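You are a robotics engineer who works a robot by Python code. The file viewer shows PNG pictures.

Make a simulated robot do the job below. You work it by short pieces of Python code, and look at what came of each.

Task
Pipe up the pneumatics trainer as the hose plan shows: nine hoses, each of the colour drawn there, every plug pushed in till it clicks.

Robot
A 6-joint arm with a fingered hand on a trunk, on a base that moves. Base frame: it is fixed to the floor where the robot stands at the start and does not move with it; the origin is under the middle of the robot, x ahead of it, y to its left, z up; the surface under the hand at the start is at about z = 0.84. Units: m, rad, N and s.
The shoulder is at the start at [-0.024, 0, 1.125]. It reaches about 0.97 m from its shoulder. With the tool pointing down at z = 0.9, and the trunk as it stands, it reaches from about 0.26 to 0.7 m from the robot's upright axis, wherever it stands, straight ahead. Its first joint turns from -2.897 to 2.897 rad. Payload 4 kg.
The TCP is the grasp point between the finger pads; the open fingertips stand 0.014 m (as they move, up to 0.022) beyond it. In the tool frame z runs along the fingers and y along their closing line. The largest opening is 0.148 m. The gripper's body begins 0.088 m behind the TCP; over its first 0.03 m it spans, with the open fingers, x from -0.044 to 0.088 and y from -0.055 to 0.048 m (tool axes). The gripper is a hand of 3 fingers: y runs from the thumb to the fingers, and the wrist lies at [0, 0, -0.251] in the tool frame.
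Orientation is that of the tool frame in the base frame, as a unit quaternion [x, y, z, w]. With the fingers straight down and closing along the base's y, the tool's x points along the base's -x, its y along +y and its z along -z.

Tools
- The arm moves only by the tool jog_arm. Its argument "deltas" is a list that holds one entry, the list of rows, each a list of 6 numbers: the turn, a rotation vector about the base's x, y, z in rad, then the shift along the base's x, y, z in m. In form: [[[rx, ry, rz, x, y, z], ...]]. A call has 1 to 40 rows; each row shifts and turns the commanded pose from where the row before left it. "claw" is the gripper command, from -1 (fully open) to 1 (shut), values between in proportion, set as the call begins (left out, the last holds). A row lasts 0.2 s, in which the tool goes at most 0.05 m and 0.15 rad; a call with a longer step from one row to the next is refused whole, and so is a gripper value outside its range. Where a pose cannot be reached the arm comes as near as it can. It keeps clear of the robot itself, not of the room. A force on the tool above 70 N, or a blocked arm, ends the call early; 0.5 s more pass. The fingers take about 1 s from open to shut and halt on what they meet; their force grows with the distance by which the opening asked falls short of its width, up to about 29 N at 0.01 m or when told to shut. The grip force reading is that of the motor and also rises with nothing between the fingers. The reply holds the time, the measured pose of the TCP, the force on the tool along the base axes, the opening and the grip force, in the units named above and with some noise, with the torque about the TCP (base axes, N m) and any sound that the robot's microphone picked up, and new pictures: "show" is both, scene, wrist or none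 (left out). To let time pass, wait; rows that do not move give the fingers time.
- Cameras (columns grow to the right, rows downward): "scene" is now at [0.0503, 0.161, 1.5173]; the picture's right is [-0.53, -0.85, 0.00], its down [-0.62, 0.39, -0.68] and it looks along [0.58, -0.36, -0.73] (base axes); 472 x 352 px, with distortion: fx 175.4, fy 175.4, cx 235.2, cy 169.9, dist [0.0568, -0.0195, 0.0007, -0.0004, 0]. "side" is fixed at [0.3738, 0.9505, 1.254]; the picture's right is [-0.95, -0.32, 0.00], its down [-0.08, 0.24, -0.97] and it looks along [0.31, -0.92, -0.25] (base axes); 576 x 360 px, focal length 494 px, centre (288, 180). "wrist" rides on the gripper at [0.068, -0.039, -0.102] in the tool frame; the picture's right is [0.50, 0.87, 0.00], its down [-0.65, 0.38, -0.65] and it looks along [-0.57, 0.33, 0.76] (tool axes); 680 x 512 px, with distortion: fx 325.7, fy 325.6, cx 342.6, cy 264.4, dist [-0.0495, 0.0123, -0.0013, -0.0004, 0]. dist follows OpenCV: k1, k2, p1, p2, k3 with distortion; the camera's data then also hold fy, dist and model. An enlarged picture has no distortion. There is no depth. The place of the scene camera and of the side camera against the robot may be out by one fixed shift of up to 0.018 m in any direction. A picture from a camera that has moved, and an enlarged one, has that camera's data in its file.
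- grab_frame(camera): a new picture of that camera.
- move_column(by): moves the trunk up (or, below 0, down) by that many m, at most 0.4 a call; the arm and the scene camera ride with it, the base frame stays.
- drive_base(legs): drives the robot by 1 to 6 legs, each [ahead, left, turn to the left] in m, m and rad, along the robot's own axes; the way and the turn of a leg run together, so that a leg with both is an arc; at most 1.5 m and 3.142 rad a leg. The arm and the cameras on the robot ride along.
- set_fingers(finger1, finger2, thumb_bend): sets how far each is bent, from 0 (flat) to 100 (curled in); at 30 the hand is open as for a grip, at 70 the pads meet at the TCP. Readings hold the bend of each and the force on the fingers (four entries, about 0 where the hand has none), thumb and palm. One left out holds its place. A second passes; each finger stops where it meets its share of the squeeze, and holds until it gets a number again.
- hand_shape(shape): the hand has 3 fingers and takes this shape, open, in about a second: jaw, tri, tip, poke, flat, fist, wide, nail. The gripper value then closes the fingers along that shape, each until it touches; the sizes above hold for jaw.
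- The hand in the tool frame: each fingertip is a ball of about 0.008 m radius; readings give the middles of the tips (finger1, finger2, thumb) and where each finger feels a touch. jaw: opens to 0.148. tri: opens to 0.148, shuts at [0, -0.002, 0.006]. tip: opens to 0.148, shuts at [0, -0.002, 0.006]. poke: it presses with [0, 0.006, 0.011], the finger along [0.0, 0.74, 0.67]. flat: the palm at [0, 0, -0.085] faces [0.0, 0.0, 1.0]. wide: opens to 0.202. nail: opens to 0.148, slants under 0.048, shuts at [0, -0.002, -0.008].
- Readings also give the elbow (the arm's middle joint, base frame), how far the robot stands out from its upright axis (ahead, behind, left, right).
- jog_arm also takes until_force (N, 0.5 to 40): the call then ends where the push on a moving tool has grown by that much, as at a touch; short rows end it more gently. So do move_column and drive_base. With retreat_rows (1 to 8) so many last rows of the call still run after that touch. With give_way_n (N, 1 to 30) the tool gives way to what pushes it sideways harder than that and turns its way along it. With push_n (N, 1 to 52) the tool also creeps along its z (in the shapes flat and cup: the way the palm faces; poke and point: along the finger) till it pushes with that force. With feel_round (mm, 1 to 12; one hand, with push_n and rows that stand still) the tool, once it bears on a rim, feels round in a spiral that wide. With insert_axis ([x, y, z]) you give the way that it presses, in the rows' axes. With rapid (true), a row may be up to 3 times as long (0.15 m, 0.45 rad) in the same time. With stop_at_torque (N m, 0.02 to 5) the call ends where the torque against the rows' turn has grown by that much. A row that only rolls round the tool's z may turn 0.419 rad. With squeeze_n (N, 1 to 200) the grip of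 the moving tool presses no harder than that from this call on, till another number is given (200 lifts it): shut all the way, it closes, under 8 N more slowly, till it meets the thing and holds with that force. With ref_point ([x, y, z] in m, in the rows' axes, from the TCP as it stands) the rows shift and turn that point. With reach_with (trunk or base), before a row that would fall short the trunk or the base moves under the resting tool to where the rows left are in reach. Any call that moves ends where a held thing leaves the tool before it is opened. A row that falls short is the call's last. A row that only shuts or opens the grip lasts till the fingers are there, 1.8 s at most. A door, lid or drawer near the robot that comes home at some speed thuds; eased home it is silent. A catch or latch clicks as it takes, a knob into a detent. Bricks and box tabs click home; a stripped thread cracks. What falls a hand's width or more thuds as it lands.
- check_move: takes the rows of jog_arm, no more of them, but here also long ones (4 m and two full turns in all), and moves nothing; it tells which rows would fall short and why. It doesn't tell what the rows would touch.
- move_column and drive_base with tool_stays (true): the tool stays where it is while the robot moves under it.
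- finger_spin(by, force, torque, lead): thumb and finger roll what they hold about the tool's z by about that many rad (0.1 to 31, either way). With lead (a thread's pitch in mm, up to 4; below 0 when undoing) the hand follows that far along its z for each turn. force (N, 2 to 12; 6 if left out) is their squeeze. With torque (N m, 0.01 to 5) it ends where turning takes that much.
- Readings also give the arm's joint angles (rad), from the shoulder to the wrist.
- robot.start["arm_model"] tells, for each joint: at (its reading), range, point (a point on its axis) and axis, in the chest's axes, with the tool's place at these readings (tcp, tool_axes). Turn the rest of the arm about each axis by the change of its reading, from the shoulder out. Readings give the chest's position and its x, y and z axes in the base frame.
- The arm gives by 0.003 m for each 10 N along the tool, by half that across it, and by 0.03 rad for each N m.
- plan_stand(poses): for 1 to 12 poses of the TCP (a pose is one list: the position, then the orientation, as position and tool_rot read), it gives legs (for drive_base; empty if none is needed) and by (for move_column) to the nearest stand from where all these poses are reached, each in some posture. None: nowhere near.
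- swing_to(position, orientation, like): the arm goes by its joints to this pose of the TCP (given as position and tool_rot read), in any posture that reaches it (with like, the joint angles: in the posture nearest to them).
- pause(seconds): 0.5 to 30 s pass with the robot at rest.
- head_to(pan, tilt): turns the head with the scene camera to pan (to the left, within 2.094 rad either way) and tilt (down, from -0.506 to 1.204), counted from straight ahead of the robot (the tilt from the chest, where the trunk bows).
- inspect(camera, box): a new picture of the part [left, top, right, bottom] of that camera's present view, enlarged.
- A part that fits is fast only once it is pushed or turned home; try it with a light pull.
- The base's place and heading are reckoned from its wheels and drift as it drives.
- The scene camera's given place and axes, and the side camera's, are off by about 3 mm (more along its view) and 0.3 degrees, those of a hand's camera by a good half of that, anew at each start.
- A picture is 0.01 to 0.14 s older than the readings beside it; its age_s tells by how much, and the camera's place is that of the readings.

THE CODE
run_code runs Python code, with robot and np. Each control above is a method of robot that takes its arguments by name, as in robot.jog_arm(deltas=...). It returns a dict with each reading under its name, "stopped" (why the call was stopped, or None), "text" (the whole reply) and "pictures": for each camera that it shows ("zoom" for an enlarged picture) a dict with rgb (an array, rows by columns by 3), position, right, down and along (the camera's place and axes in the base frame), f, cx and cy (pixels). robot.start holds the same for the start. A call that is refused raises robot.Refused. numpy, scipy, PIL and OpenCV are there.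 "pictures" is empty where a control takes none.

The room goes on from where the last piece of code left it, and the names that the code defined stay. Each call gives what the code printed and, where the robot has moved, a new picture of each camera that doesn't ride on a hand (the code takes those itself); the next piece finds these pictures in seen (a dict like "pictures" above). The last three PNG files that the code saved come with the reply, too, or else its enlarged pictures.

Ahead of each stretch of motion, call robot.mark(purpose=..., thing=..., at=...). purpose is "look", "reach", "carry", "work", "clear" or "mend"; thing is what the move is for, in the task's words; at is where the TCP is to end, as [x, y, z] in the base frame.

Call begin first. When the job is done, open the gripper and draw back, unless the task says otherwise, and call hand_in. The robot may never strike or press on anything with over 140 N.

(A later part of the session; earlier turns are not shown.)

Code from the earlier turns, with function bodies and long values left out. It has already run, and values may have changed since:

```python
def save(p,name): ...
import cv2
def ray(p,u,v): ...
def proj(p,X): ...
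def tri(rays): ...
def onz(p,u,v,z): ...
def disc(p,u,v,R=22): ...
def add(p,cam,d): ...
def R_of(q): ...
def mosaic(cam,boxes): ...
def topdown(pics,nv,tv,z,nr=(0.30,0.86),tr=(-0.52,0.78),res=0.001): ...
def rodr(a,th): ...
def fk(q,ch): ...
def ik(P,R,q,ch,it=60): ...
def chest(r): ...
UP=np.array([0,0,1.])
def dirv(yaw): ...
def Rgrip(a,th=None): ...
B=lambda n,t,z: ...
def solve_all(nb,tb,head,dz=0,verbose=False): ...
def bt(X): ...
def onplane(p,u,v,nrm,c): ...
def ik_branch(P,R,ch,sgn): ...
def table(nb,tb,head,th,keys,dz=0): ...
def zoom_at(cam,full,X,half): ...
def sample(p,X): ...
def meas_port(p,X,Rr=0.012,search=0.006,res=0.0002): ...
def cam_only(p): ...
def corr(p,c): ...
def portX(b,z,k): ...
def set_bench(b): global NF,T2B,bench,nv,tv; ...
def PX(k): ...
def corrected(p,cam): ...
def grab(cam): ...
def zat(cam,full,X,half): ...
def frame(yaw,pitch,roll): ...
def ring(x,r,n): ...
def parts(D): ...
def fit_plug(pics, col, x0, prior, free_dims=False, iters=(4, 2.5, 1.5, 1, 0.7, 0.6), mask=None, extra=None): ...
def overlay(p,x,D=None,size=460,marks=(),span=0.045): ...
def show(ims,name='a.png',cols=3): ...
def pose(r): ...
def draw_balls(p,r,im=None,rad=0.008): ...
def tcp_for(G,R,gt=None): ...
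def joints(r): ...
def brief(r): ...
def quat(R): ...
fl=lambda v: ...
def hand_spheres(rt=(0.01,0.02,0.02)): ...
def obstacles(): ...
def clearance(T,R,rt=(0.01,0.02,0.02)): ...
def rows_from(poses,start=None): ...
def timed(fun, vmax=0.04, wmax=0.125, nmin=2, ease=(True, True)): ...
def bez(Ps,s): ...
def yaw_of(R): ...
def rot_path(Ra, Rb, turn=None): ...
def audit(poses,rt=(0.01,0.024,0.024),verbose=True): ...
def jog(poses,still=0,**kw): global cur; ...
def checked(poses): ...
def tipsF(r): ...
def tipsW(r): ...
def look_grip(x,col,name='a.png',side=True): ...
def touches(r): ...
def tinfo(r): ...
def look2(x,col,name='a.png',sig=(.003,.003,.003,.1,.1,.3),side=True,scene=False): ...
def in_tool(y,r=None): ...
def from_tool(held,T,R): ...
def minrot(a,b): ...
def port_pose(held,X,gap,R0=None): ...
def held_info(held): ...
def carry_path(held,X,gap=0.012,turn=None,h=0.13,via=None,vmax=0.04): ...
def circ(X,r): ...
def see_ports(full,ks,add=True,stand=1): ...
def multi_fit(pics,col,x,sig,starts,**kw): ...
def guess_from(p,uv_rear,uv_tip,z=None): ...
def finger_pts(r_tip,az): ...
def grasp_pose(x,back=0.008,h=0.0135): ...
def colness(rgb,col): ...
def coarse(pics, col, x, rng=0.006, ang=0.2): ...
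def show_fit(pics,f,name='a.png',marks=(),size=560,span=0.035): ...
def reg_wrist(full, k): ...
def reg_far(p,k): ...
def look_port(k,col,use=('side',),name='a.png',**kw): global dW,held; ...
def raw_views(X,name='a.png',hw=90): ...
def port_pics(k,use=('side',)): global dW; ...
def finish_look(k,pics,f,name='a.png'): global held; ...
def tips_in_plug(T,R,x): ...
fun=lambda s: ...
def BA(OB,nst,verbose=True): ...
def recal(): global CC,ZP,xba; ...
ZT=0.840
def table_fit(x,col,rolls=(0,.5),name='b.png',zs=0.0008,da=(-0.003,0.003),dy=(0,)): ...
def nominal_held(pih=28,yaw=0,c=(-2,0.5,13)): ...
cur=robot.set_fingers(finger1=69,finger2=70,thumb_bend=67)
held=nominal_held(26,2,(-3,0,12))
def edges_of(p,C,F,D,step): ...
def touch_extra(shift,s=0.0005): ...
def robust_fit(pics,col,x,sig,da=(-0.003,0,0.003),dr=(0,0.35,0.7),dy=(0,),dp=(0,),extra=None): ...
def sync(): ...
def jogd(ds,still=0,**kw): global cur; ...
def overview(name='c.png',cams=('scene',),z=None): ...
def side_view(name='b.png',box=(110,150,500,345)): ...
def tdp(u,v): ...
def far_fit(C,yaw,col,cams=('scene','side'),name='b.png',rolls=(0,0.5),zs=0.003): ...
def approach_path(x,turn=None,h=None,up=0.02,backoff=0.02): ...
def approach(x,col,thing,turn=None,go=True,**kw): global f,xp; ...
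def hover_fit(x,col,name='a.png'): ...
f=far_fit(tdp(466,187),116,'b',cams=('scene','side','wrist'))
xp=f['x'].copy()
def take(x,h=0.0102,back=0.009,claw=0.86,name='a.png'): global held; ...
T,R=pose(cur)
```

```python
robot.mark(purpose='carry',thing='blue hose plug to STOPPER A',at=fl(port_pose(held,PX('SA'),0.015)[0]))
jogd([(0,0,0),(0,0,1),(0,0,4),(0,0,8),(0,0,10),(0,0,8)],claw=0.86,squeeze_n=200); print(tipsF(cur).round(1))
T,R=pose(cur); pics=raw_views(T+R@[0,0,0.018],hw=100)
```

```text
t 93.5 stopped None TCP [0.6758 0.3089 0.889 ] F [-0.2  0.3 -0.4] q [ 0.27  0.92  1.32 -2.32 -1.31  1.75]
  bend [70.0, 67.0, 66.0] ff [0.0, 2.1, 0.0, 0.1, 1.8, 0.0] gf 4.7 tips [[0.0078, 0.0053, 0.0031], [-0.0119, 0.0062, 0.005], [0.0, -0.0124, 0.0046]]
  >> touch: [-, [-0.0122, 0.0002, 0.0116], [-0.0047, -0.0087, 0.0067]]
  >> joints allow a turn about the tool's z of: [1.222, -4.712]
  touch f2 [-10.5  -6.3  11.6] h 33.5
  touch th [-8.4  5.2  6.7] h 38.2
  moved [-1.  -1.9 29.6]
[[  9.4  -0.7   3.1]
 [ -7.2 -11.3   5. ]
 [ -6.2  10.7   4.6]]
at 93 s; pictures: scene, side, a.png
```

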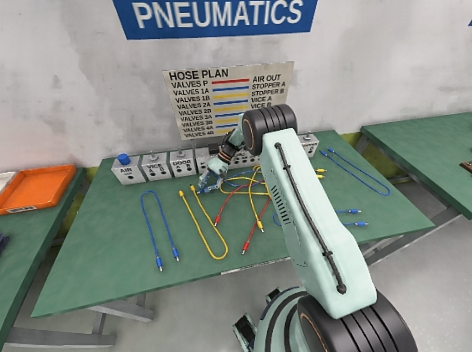

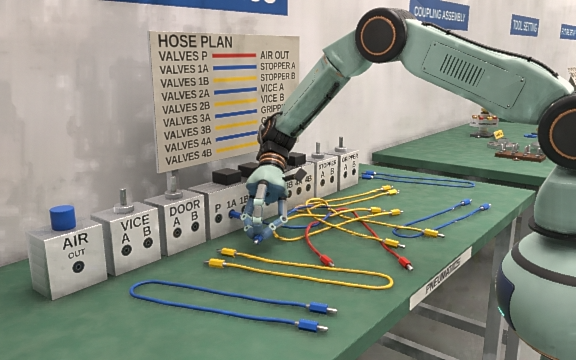

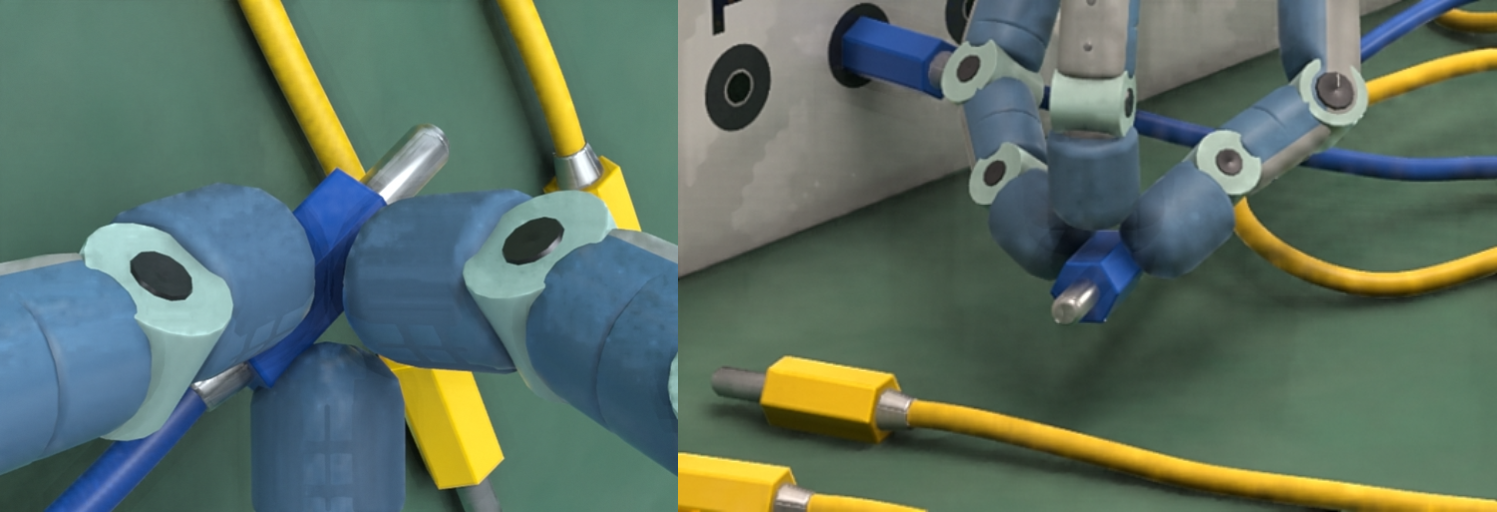

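```python
robot.mark(purpose='mend',thing='blue hose plug',at=fl(pose(cur)[0]-0.025*UP))
jogd([(0,0,-8),(0,0,-10),(0,0,-6),(0,0,-1)])
jog([],still=3,claw=0.66); tinfo(cur)
f=hover_fit(xp,'b'); xp=f['x'].copy(); print(tips_in_plug(*pose(cur),xp).round(1).tolist())
```

```text
t 94.8 stopped None TCP [0.6773 0.309  0.863 ] F [ 0.2 -0.2  1.2] q [ 0.27  0.97  1.3  -2.31 -1.29  1.73]
  bend [71.0, 67.0, 67.0] ff [0.0, 2.7, 0.0, 0.0, 2.9, 0.1] gf 3.2 tips [[0.0071, 0.0037, 0.0026], [-0.0119, 0.0062, 0.005], [0.0, -0.0124, 0.0046]]
  >> touch: [-, [-0.012, 0.0009, 0.0118], [-0.0046, -0.0077, 0.0066]]
  >> joints allow a turn about the tool's z of: [1.222, -4.712]
  touch f2 [-9.9 -6.8 11.8] h 7.8
  touch th [-7.8  4.4  6.6] h 12.7
  moved [  0.2   0.6 -24.6]
t 96.1 stopped None TCP [0.6764 0.3105 0.8631] F [-0.4 -0.8 -0.5] q [ 0.27  0.98  1.3  -2.31 -1.29  1.73]
  bend [64.0, 63.0, 63.0] ff [0.0, 0.0, 0.0, 0.0, 0.0, 0.0] gf 0.0 tips [[0.0164, 0.0103, 0.0054], [-0.0182, 0.0103, 0.0059], [-0.0003, -0.0202, 0.0046]]
  >> mean force: [-0.23, 0.13, 0.34]
  >> joints allow a turn about the tool's z of: [1.222, -4.712]
plug [0.6726 0.3154 0.8477] [116.8  -0.   62.2] [129] 0.25 moved [-0.6  0.5  0.7]
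[[8.4, -0.2, 27.2], [-10.8, -18.1, 4.6], [-12.6, 17.2, 5.5]]
at 96 s; pictures: scene, side, a.png
```

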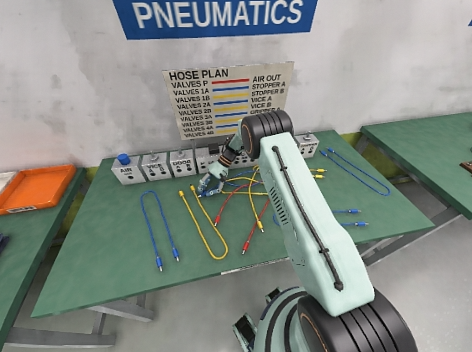

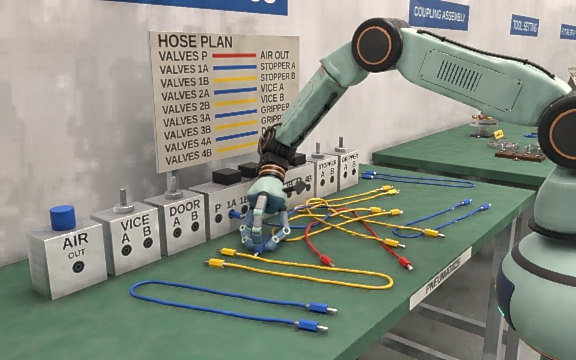

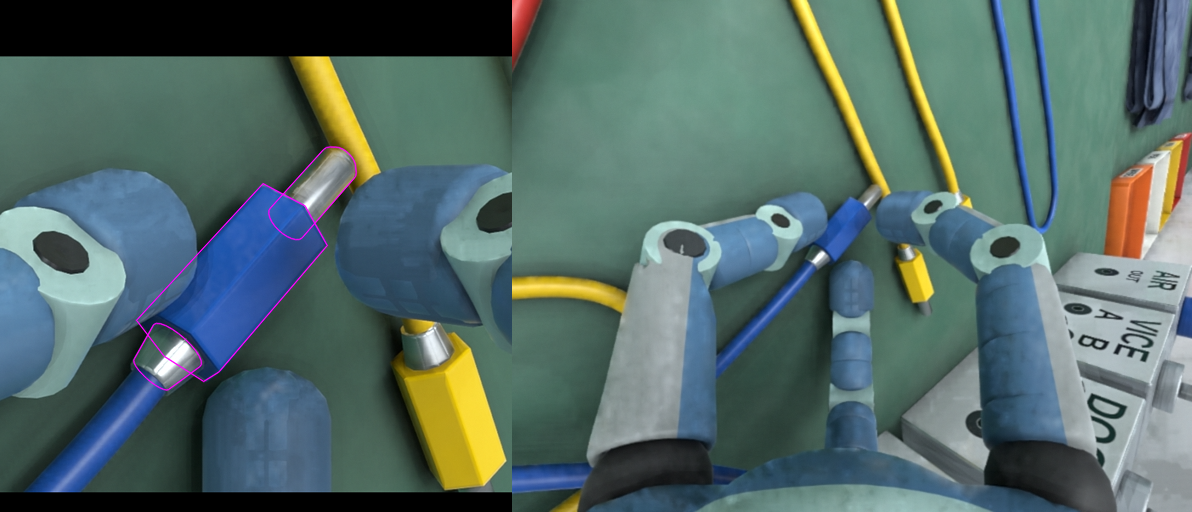

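```python
def grasp_pose(x,back=0.009,h=0.0070,roll=2.0):
    a=dirv(x[3]); G=x[:3]-back*a; G[2]=ZT+h; R=rodr(a,np.radians(roll))@Rgrip(a); return tcp_for(G,R),R,a
Tg,Rg,a=grasp_pose(xp); Ta,Ra=pose(cur); rp=rot_path(Ra,Rg)
jog([(Tg+0.004*UP,Rg),(Tg,Rg)],still=1,claw=0.68); tinfo(cur); print(tips_in_plug(*pose(cur),xp).round(1).tolist())
jog([],still=4,claw=0.86,squeeze_n=7); tinfo(cur); print(tipsF(cur).round(1).tolist(),cur['finger_gap'])
T,R=pose(cur); pics=raw_views(T+R@[0,0,0.018],'b.png',hw=100)
jogd([(0,0,2),(0,0,5),(0,0,8),(0,0,10),(0,0,8)]); print(tipsF(cur).round(1).tolist(),cur['finger_gap'])
T,R=pose(cur); pics=raw_views(T+R@[0,0,0.018],hw=100)
```

```text
t 97.2 stopped None TCP [0.6769 0.3096 0.8588] F [-0.7 -0.7  7.4] q [ 0.27  0.99  1.28 -2.31 -1.29  1.78]
  bend [64.0, 65.0, 64.0] ff [0.1, 2.2, 0.0, 0.0, 5.0, 0.0] gf 0.1 tips [[0.016, 0.01, 0.0058], [-0.015, 0.009, 0.005], [-0.0001, -0.0174, 0.0054]]
  >> touch: [-, [-0.0222, 0.0084, 0.0095], [-0.0045, -0.0184, 0.0136]]
  >> joints allow a turn about the tool's z of: [1.222, -4.712]
  miss mm [0.4 1.  1.5] mrad [4.4 0.6 0.8]
  touch f2 [-15.  -18.4   9.5] h 0.7
  touch th [-13.1  13.7  13.6] h 0.4
[[9.8, -2.2, 21.2], [-9.0, -16.2, 0.9], [-8.9, 14.1, 1.4]]
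t 98.5 stopped None TCP [0.6762 0.3096 0.8585] F [-0.3 -0.4  3.7] q [ 0.27  0.99  1.28 -2.31 -1.29  1.78]
  bend [72.0, 68.0, 66.0] ff [1.2, 4.9, 0.1, 0.1, 6.6, 0.0] gf 6.8 tips [[0.0056, 0.0035, 0.0017], [-0.0106, 0.0085, 0.0036], [0.0001, -0.0138, 0.005]]
  >> mean force: [-0.59, -0.9, 4.82]
  >> touch: [[0.0025, 0.0059, 0.011], [-0.0102, 0.0031, 0.0058], [-0.0041, -0.0109, 0.0071]]
  >> joints allow a turn about the tool's z of: [1.222, -4.712]
  touch f1 [ 5.1 -3.9 11. ] h 14.9
  touch f2 [-7.3 -7.8  5.8] h 8.9
  touch th [-9.   7.4  7.1] h 7.3
[[6.6, -0.2, 1.7], [-4.9, -12.7, 3.6], [-6.8, 12.0, 5.0]] 0.0158
t 100.1 stopped stopped in row 5: the held thing left the tool; the commanded pose is now the measured one TCP [0.6773 0.3108 0.884 ] F [ 0.1  0.5 -0.5] q [ 0.27  0.94  1.3  -2.32 -1.31  1.8 ]
  bend [71.0, 70.0, 66.0] ff [0.1, 0.0, 0.0, 0.1, 0.0, 0.0] gf 4.1 tips [[0.007, 0.0047, 0.0028], [-0.0072, 0.005, 0.003], [0.0005, -0.0119, 0.0041]]
  >> joints allow a turn about the tool's z of: [1.047, -4.712]
  >> stopped in row 5: the held thing left the tool; the commanded pose is now the measured one
  moved [ 1.8  0.3 27.3]
[[8.4, -0.6, 2.8], [-3.7, -7.9, 3.0], [-5.5, 10.6, 4.1]] 0.0137
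at 100 s; pictures: scene, side, b.png, a.png
```

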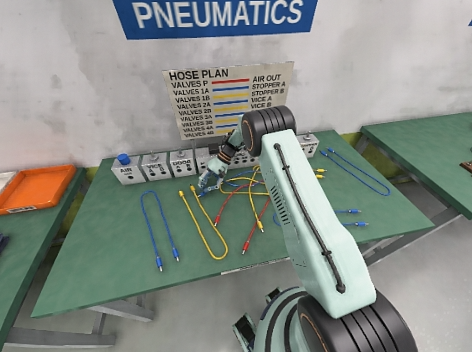

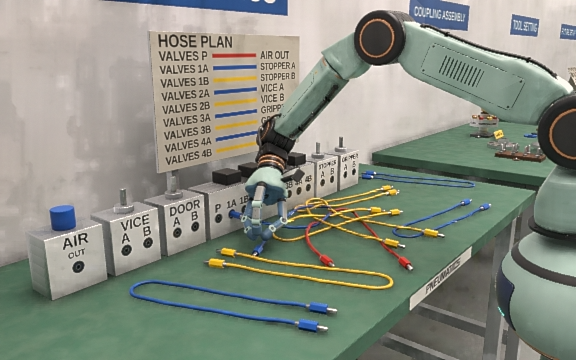

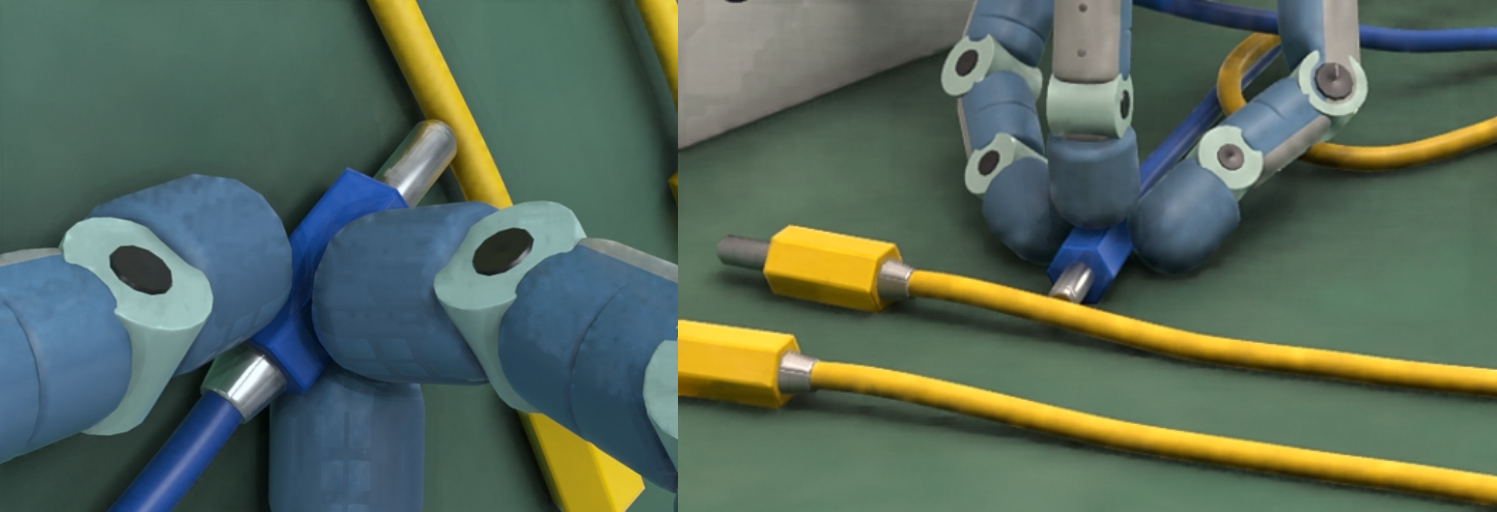

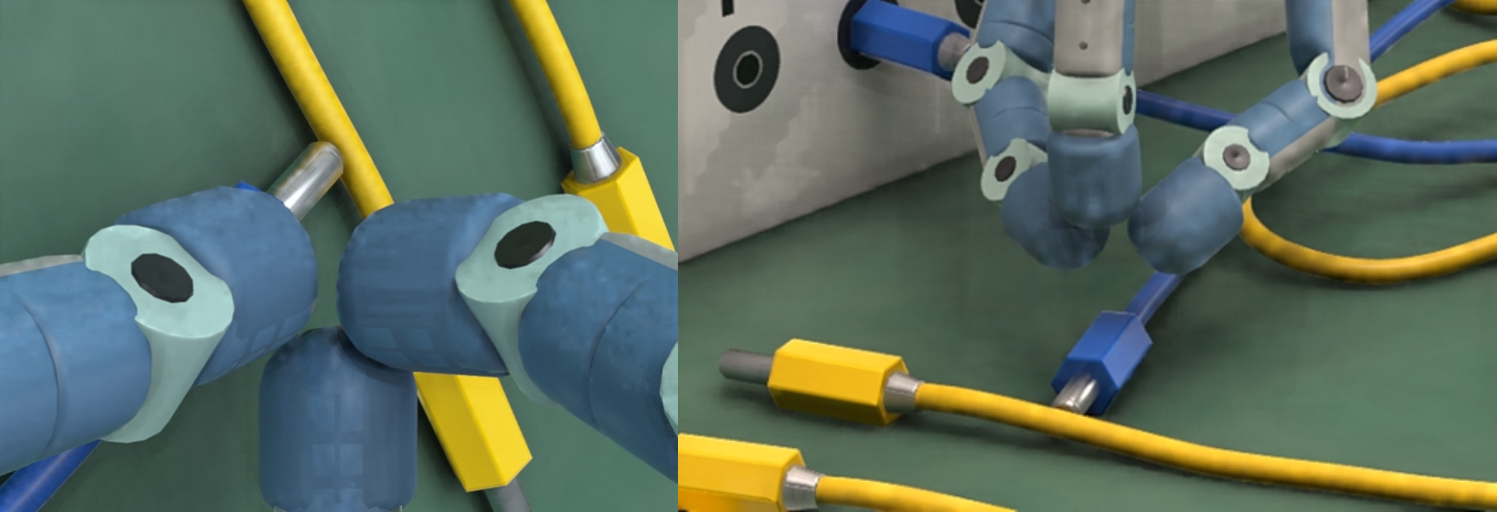

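```python
cur=robot.set_fingers(finger1=63,finger2=62,thumb_bend=62); brief(cur)
f=hover_fit(xp,'b','b.png'); xp=f['x'].copy()
Tg,Rg,a=grasp_pose(xp,back=0.008,h=0.0122,roll=1.0); Tg=Tg+0.0012*np.cross(UP,a); Ta,Ra=pose(cur); rp=rot_path(Ra,Rg)
jog(timed(lambda s:(bez([Ta,Tg+0.012*UP,Tg],s),rp(s)),vmax=0.014,nmin=3),squeeze_n=200); tinfo(cur); print(tips_in_plug(*pose(cur),xp).round(1).tolist())
cur=robot.set_fingers(finger1=70,finger2=70,thumb_bend=66); brief(cur); print(tipsF(cur).round(1).tolist()); tinfo(cur)
T,R=pose(cur); pics=raw_views(T+R@[0,0,0.018],hw=100)
```

```text
t 101.4 stopped None TCP [0.6771 0.3109 0.8841] F [ 0.1  0.5 -0.1] q [ 0.27  0.94  1.3  -2.32 -1.31  1.8 ]
  bend [64.0, 63.0, 62.0] ff [0.0, 0.0, 0.0, 0.0, 0.1, 0.0] gf 0.1 tips [[0.0174, 0.0099, 0.0055], [-0.0185, 0.0109, 0.0057], [0.0001, -0.0227, 0.0056]]
  >> mean force: [-0.01, -0.04, -0.04]
plug [0.675  0.3162 0.8491] [115.5  -1.2  60.5] [114] 0.24 moved [2.4 0.8 1.3]
t 102.5 stopped None TCP [0.6763 0.3081 0.8616] F [ 0.4 -0.3  0.8] q [ 0.27  0.96  1.33 -2.29 -1.26  1.76]
  bend [64.0, 62.0, 62.0] ff [0.0, 0.0, 0.0, 0.0, 0.3, 0.1] gf 0.2 tips [[0.0174, 0.0099, 0.0055], [-0.0196, 0.0115, 0.006], [0.0001, -0.0227, 0.0056]]
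  >> touch: [-, -, [-0.0056, -0.0249, 0.0153]]
  >> joints allow a turn about the tool's z of: [1.222, -4.712]
  miss mm [-0.8 -1.5 -0.9] mrad [ 2.5 -0.3  2.3]
  touch th [-17.3  18.8  15.3] h -1.2
[[9.7, 2.3, 23.8], [-10.8, -17.2, -0.1], [-11.2, 22.2, 0.7]]
t 103.8 stopped None TCP [0.6764 0.308  0.8616] F [-0.4 -0.6  0.2] q [ 0.27  0.96  1.33 -2.29 -1.26  1.76]
  bend [69.0, 70.0, 65.0] ff [0.0, 7.5, 0.1, 0.0, 6.1, 0.0] gf 6.9 tips [[0.0087, 0.004, 0.0068], [-0.0048, 0.0042, 0.0056], [0.0, -0.0172, 0.0064]]
  >> mean force: [0.04, -0.11, 0.26]
  >> touch: [-, [-0.0053, 0.0001, 0.0118], [-0.0031, -0.0137, 0.0074]]
[[9.5, 0.9, 6.8], [-2.1, -6.0, 5.6], [-8.6, 14.9, 6.4]]
  touch f2 [-4.5 -2.7 11.8] h 10.3
  touch th [-9.5 10.3  7.4] h 9.7
at 104 s; pictures: scene, side, b.png, a.png
```

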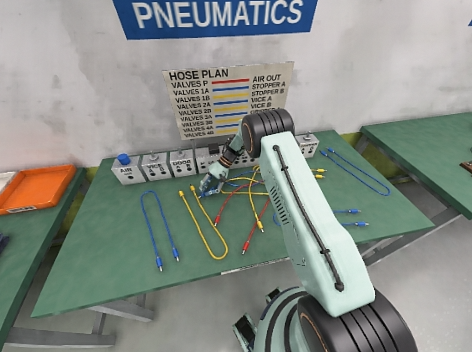

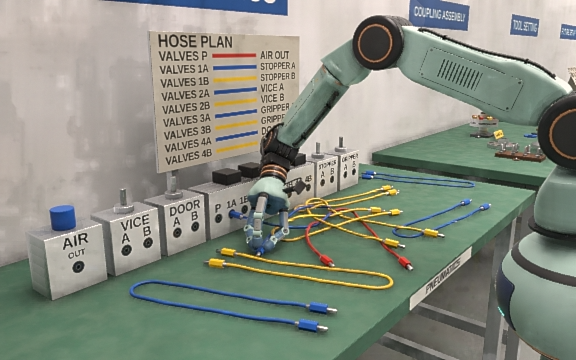

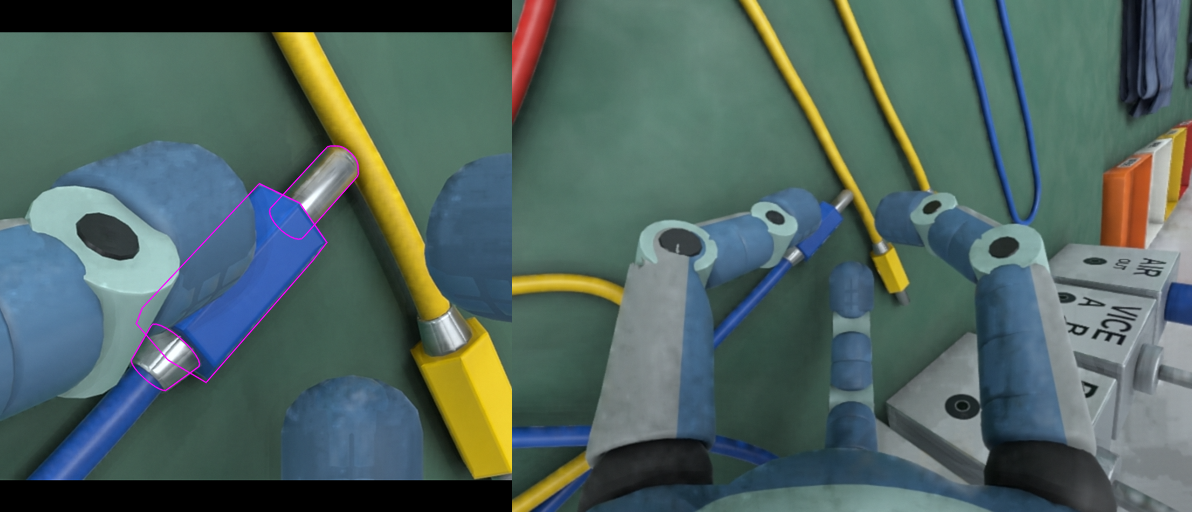

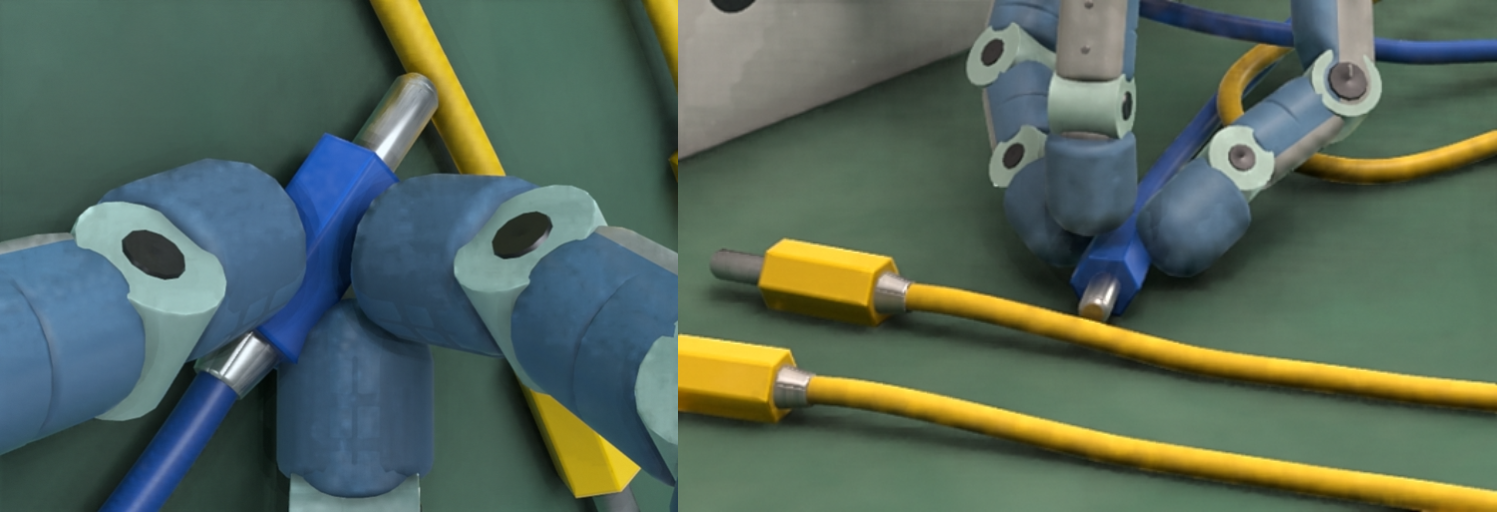

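```python
T,R=pose(cur); raw_views(T+R@[0,0,0.01]);
```

```text
at 104 s; pictures: a.png
```

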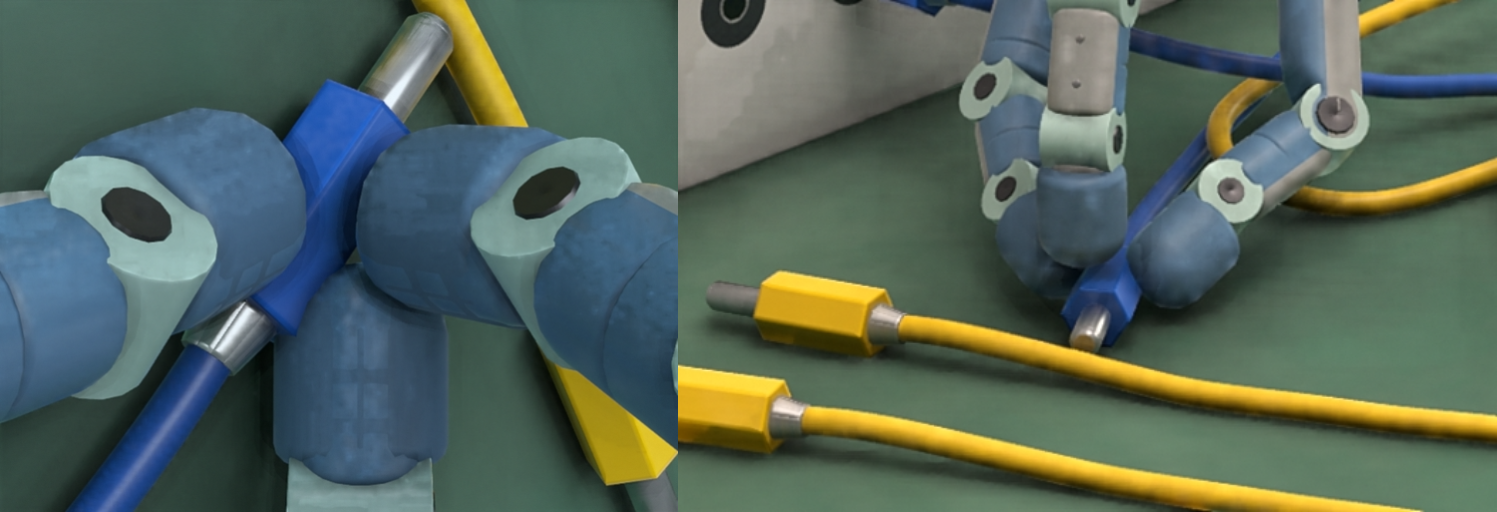

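```python
T,R=pose(cur); X=T+R@[0,0,0.012]
p1=zat('side',grab('side'),X,30); p2=zat('scene',grab('scene'),X,30); p3=zat('wrist',grab('wrist'),X,110)
show([cv2.resize(p['rgb'],(int(p['rgb'].shape[1]*640/p['rgb'].shape[0]),640),interpolation=cv2.INTER_CUBIC) for p in (p1,p2)],'b.png')
f,pics=look2(xp,'b',name='a.png',sig=(.004,.004,.002,.2,.2,.6))
f=robust_fit(pics,'b',f['x'],(.003,.003,.002,.15,.15,.5),da=(0,),dr=(0,0.3,-0.3,0.52)); show_fit(pics,f,'a.png')
hh=in_tool(f['x']); held_info(hh)
```

```text
plug [0.6739 0.3176 0.854 ] [119.6  -8.1  49.6] [53, 26] 0.52
plug [0.6716 0.32   0.8523] [116.4 -13.6  58.5] [45, 27] 0.5
held c [ 1.7 -1.  15.8] pitch-in-hand 28.3 yaw 0.5
   f2 touch in plug [-6.5 -3.9 -0.5] tip [-10.8  -1.4   5. ]
   th touch in plug [-12.7   1.2 -12.8] tip [-13.1   4.7 -15.9]
at 104 s; pictures: b.png, a.png
```

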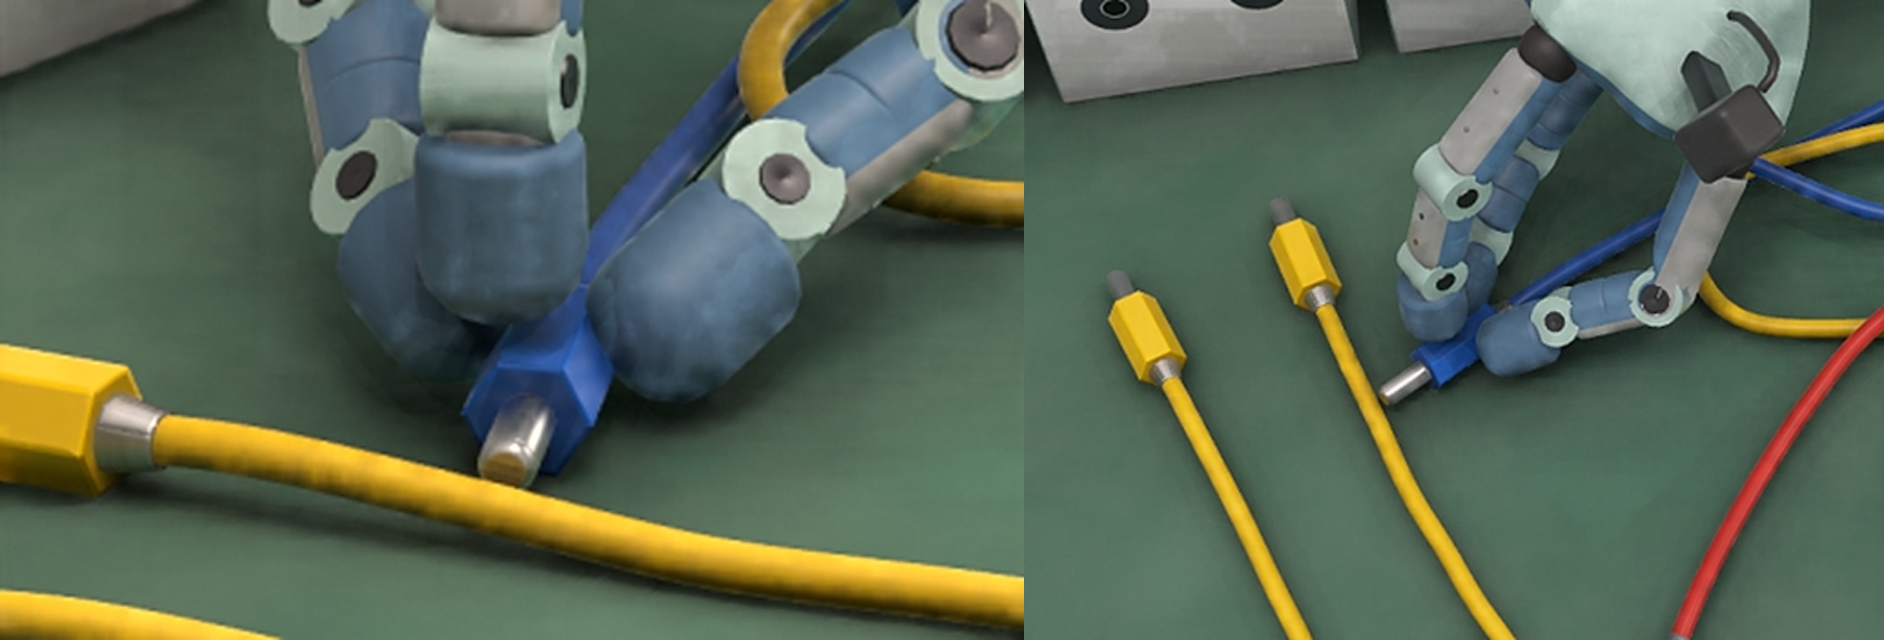

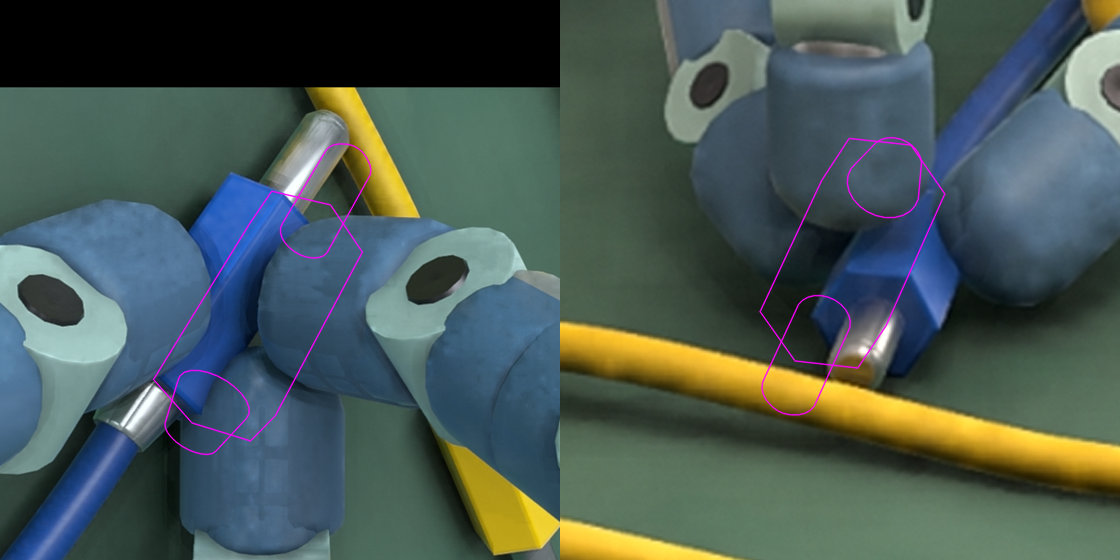

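```python
Ta,Ra=pose(cur); a=dirv(np.radians(116)); Rn=Rgrip(a,np.radians(35)); Tn=Ta+0.05*UP-0.004*a
rp_=rot_path(Ra,Rn); ps=[(Ta,Ra)]+timed(lambda s:(Ta+(Tn-Ta)*s,rp_(s)),vmax=0.02,nmin=4)
audit(ps); print('open clearance',clearance(Tn,Rn,(0.082,0.082,0.082)))
robot.mark(purpose='mend',thing='blue hose plug',at=fl(Tn))
jog(ps,claw=0.66)
cur=robot.hand_shape(shape='nail'); brief(cur)
jog([],still=5,claw=0.66); sync(); print(cur['finger_gap'],tipsF(cur).round(1).tolist())
T,R=pose(cur); X=T+R@[0,0,-0.005]
p1=zat('side',grab('side'),X-0.01*UP,55); p3=grab('wrist')
show([cv2.resize(p['rgb'],(int(p['rgb'].shape[1]*640/p['rgb'].shape[0]),640),interpolation=cv2.INTER_CUBIC) for p in (p1,p3)],'a.png')
```

```text
audit {'n': 6.0, 'err': 0.0, 'lim': 0.403, 'j5': 1.126, 'dq': 0.059, 'box': 0.008, 'table': -0.002} q_end [ 0.22  0.77  1.44 -2.46 -1.13  1.9 ]
open clearance (np.float64(0.03803990958114713), np.float64(0.03253014975529522))
t 106.3 stopped None TCP [0.6781 0.3075 0.9119] F [ 0.5 -0.4 -0.4] q [ 0.22  0.77  1.44 -2.46 -1.12  1.91]
  bend [63.0, 63.0, 63.0] ff [0.0, 0.0, 0.1, 0.1, 0.0, 0.0] gf 0.0 tips [[0.018, 0.0095, 0.0062], [-0.0174, 0.0103, 0.0058], [0.0, -0.0195, 0.0067]]
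  >> joints allow a turn about the tool's z of: [1.047, -4.887]
  miss mm [-0.1  3.2  0.3] mrad [ 1.   0.6 -4.9]
t 107.2 stopped None TCP [0.6782 0.3076 0.9119] F [0.4 0.9 1. ] q [ 0.22  0.77  1.44 -2.45 -1.12  1.91]
  bend [31.0, 30.0, 32.0] ff [0.1, 0.0, 0.1, 0.1, 0.1, 0.0] gf 0.0 tips [[0.0703, 0.0413, 0.0076], [-0.0709, 0.041, 0.0073], [-0.0003, -0.0809, 0.005]]
t 110.5 stopped None TCP [0.6782 0.3077 0.9119] F [ 0.4 -0.4 -0.2] q [ 0.22  0.77  1.44 -2.45 -1.12  1.91]
  bend [69.0, 69.0, 57.0] ff [0.1, 0.0, 0.0, 0.0, 0.0, 0.0] gf 0.0 tips [[0.0186, 0.0097, -0.0084], [-0.0181, 0.0102, -0.0082], [0.0002, -0.0213, -0.0083]]
  >> mean force: [-0.03, 0.09, -0.07]
  >> joints allow a turn about the tool's z of: [1.047, -4.887]
0.0248 [[21.0, 0.9, -8.4], [-10.6, -17.9, -8.2], [-10.5, 18.5, -8.3]]
at 110 s; pictures: scene, side, a.png
```

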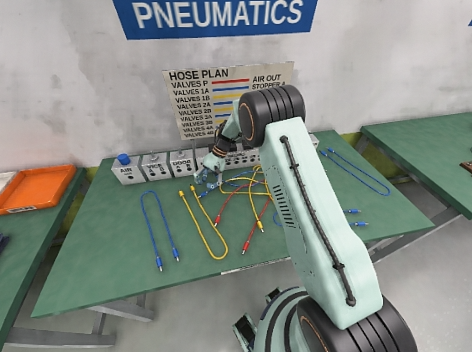

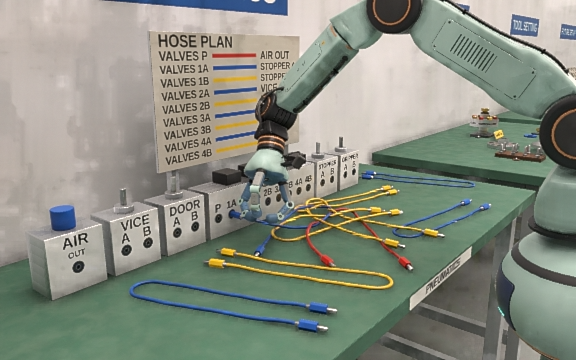

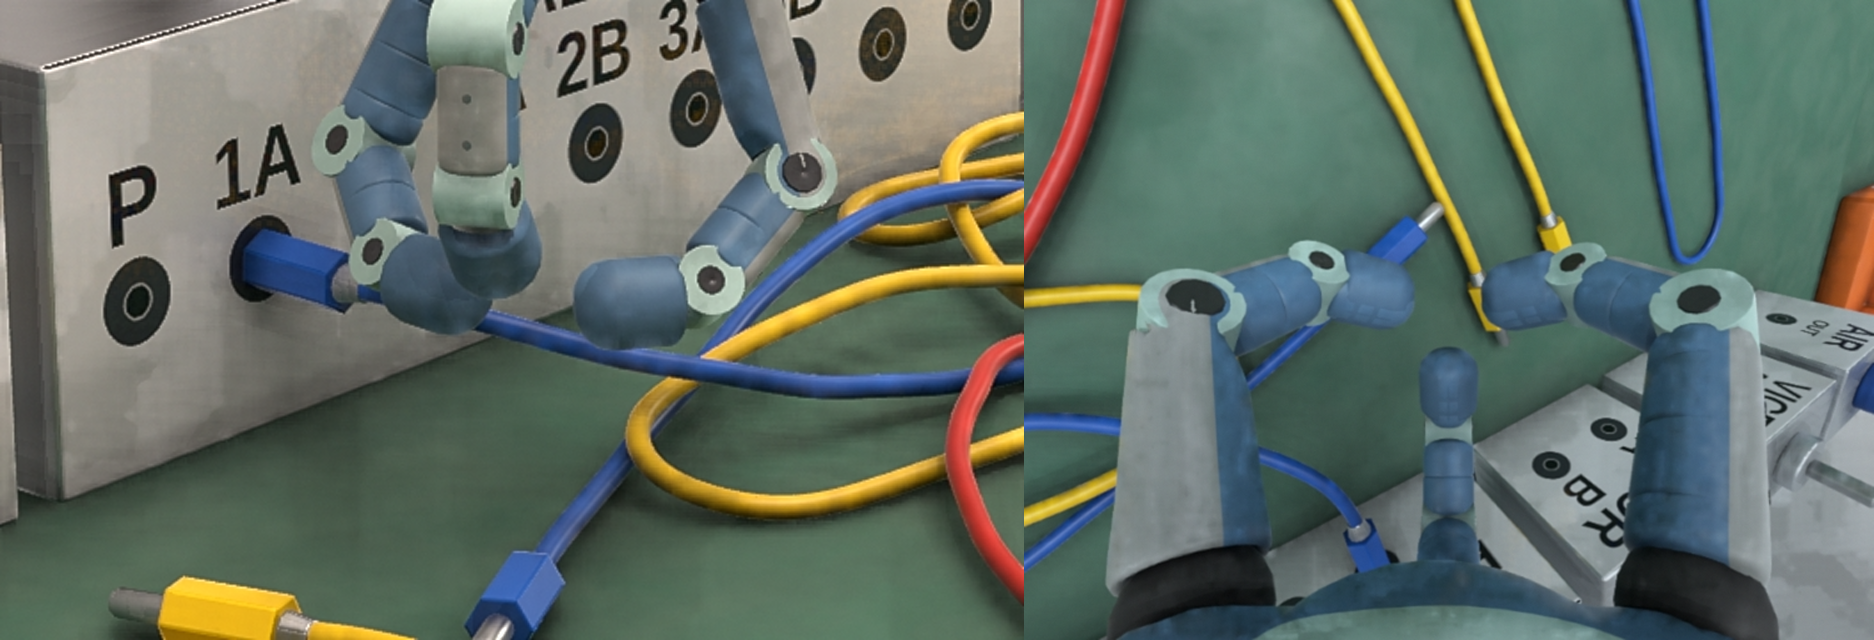

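```python
T,R=pose(cur); tw=tipsW(cur); Wc=grab('wrist'); Dc=grab('side'); Sc=grab('scene')
FP=[zat('wrist',Wc,tw[i]+R@(0.006*np.array([np.cos(az),np.sin(az),0])),57) for i,az in enumerate(np.radians([30,150,270]))]
FP+=[zat('side',Dc,tw[2],30),zat('side',Dc,tw[1],30),zat('scene',Sc,tw[2],20)]
ims=[]
for p in FP:
    im=p['rgb'].copy()
    for t_ in tw:
        u=proj(p,t_)[0]; cv2.drawMarker(im,(int(u[0]),int(u[1])),(255,255,0),cv2.MARKER_CROSS,12,1)
    print(im.shape); ims.append(cv2.resize(im,(640,int(im.shape[0]*640/im.shape[1]))))
ims=[np.pad(i,((0,490-i.shape[0]),(0,0),(0,0))) for i in ims]
show(ims,'a.png'); FPpose=(T,R,np.array(cur['fingertips']))
```

```text
(513, 680, 3)
(513, 680, 3)
(513, 680, 3)
(360, 576, 3)
(360, 576, 3)
(351, 472, 3)
at 110 s; pictures: a.png
```

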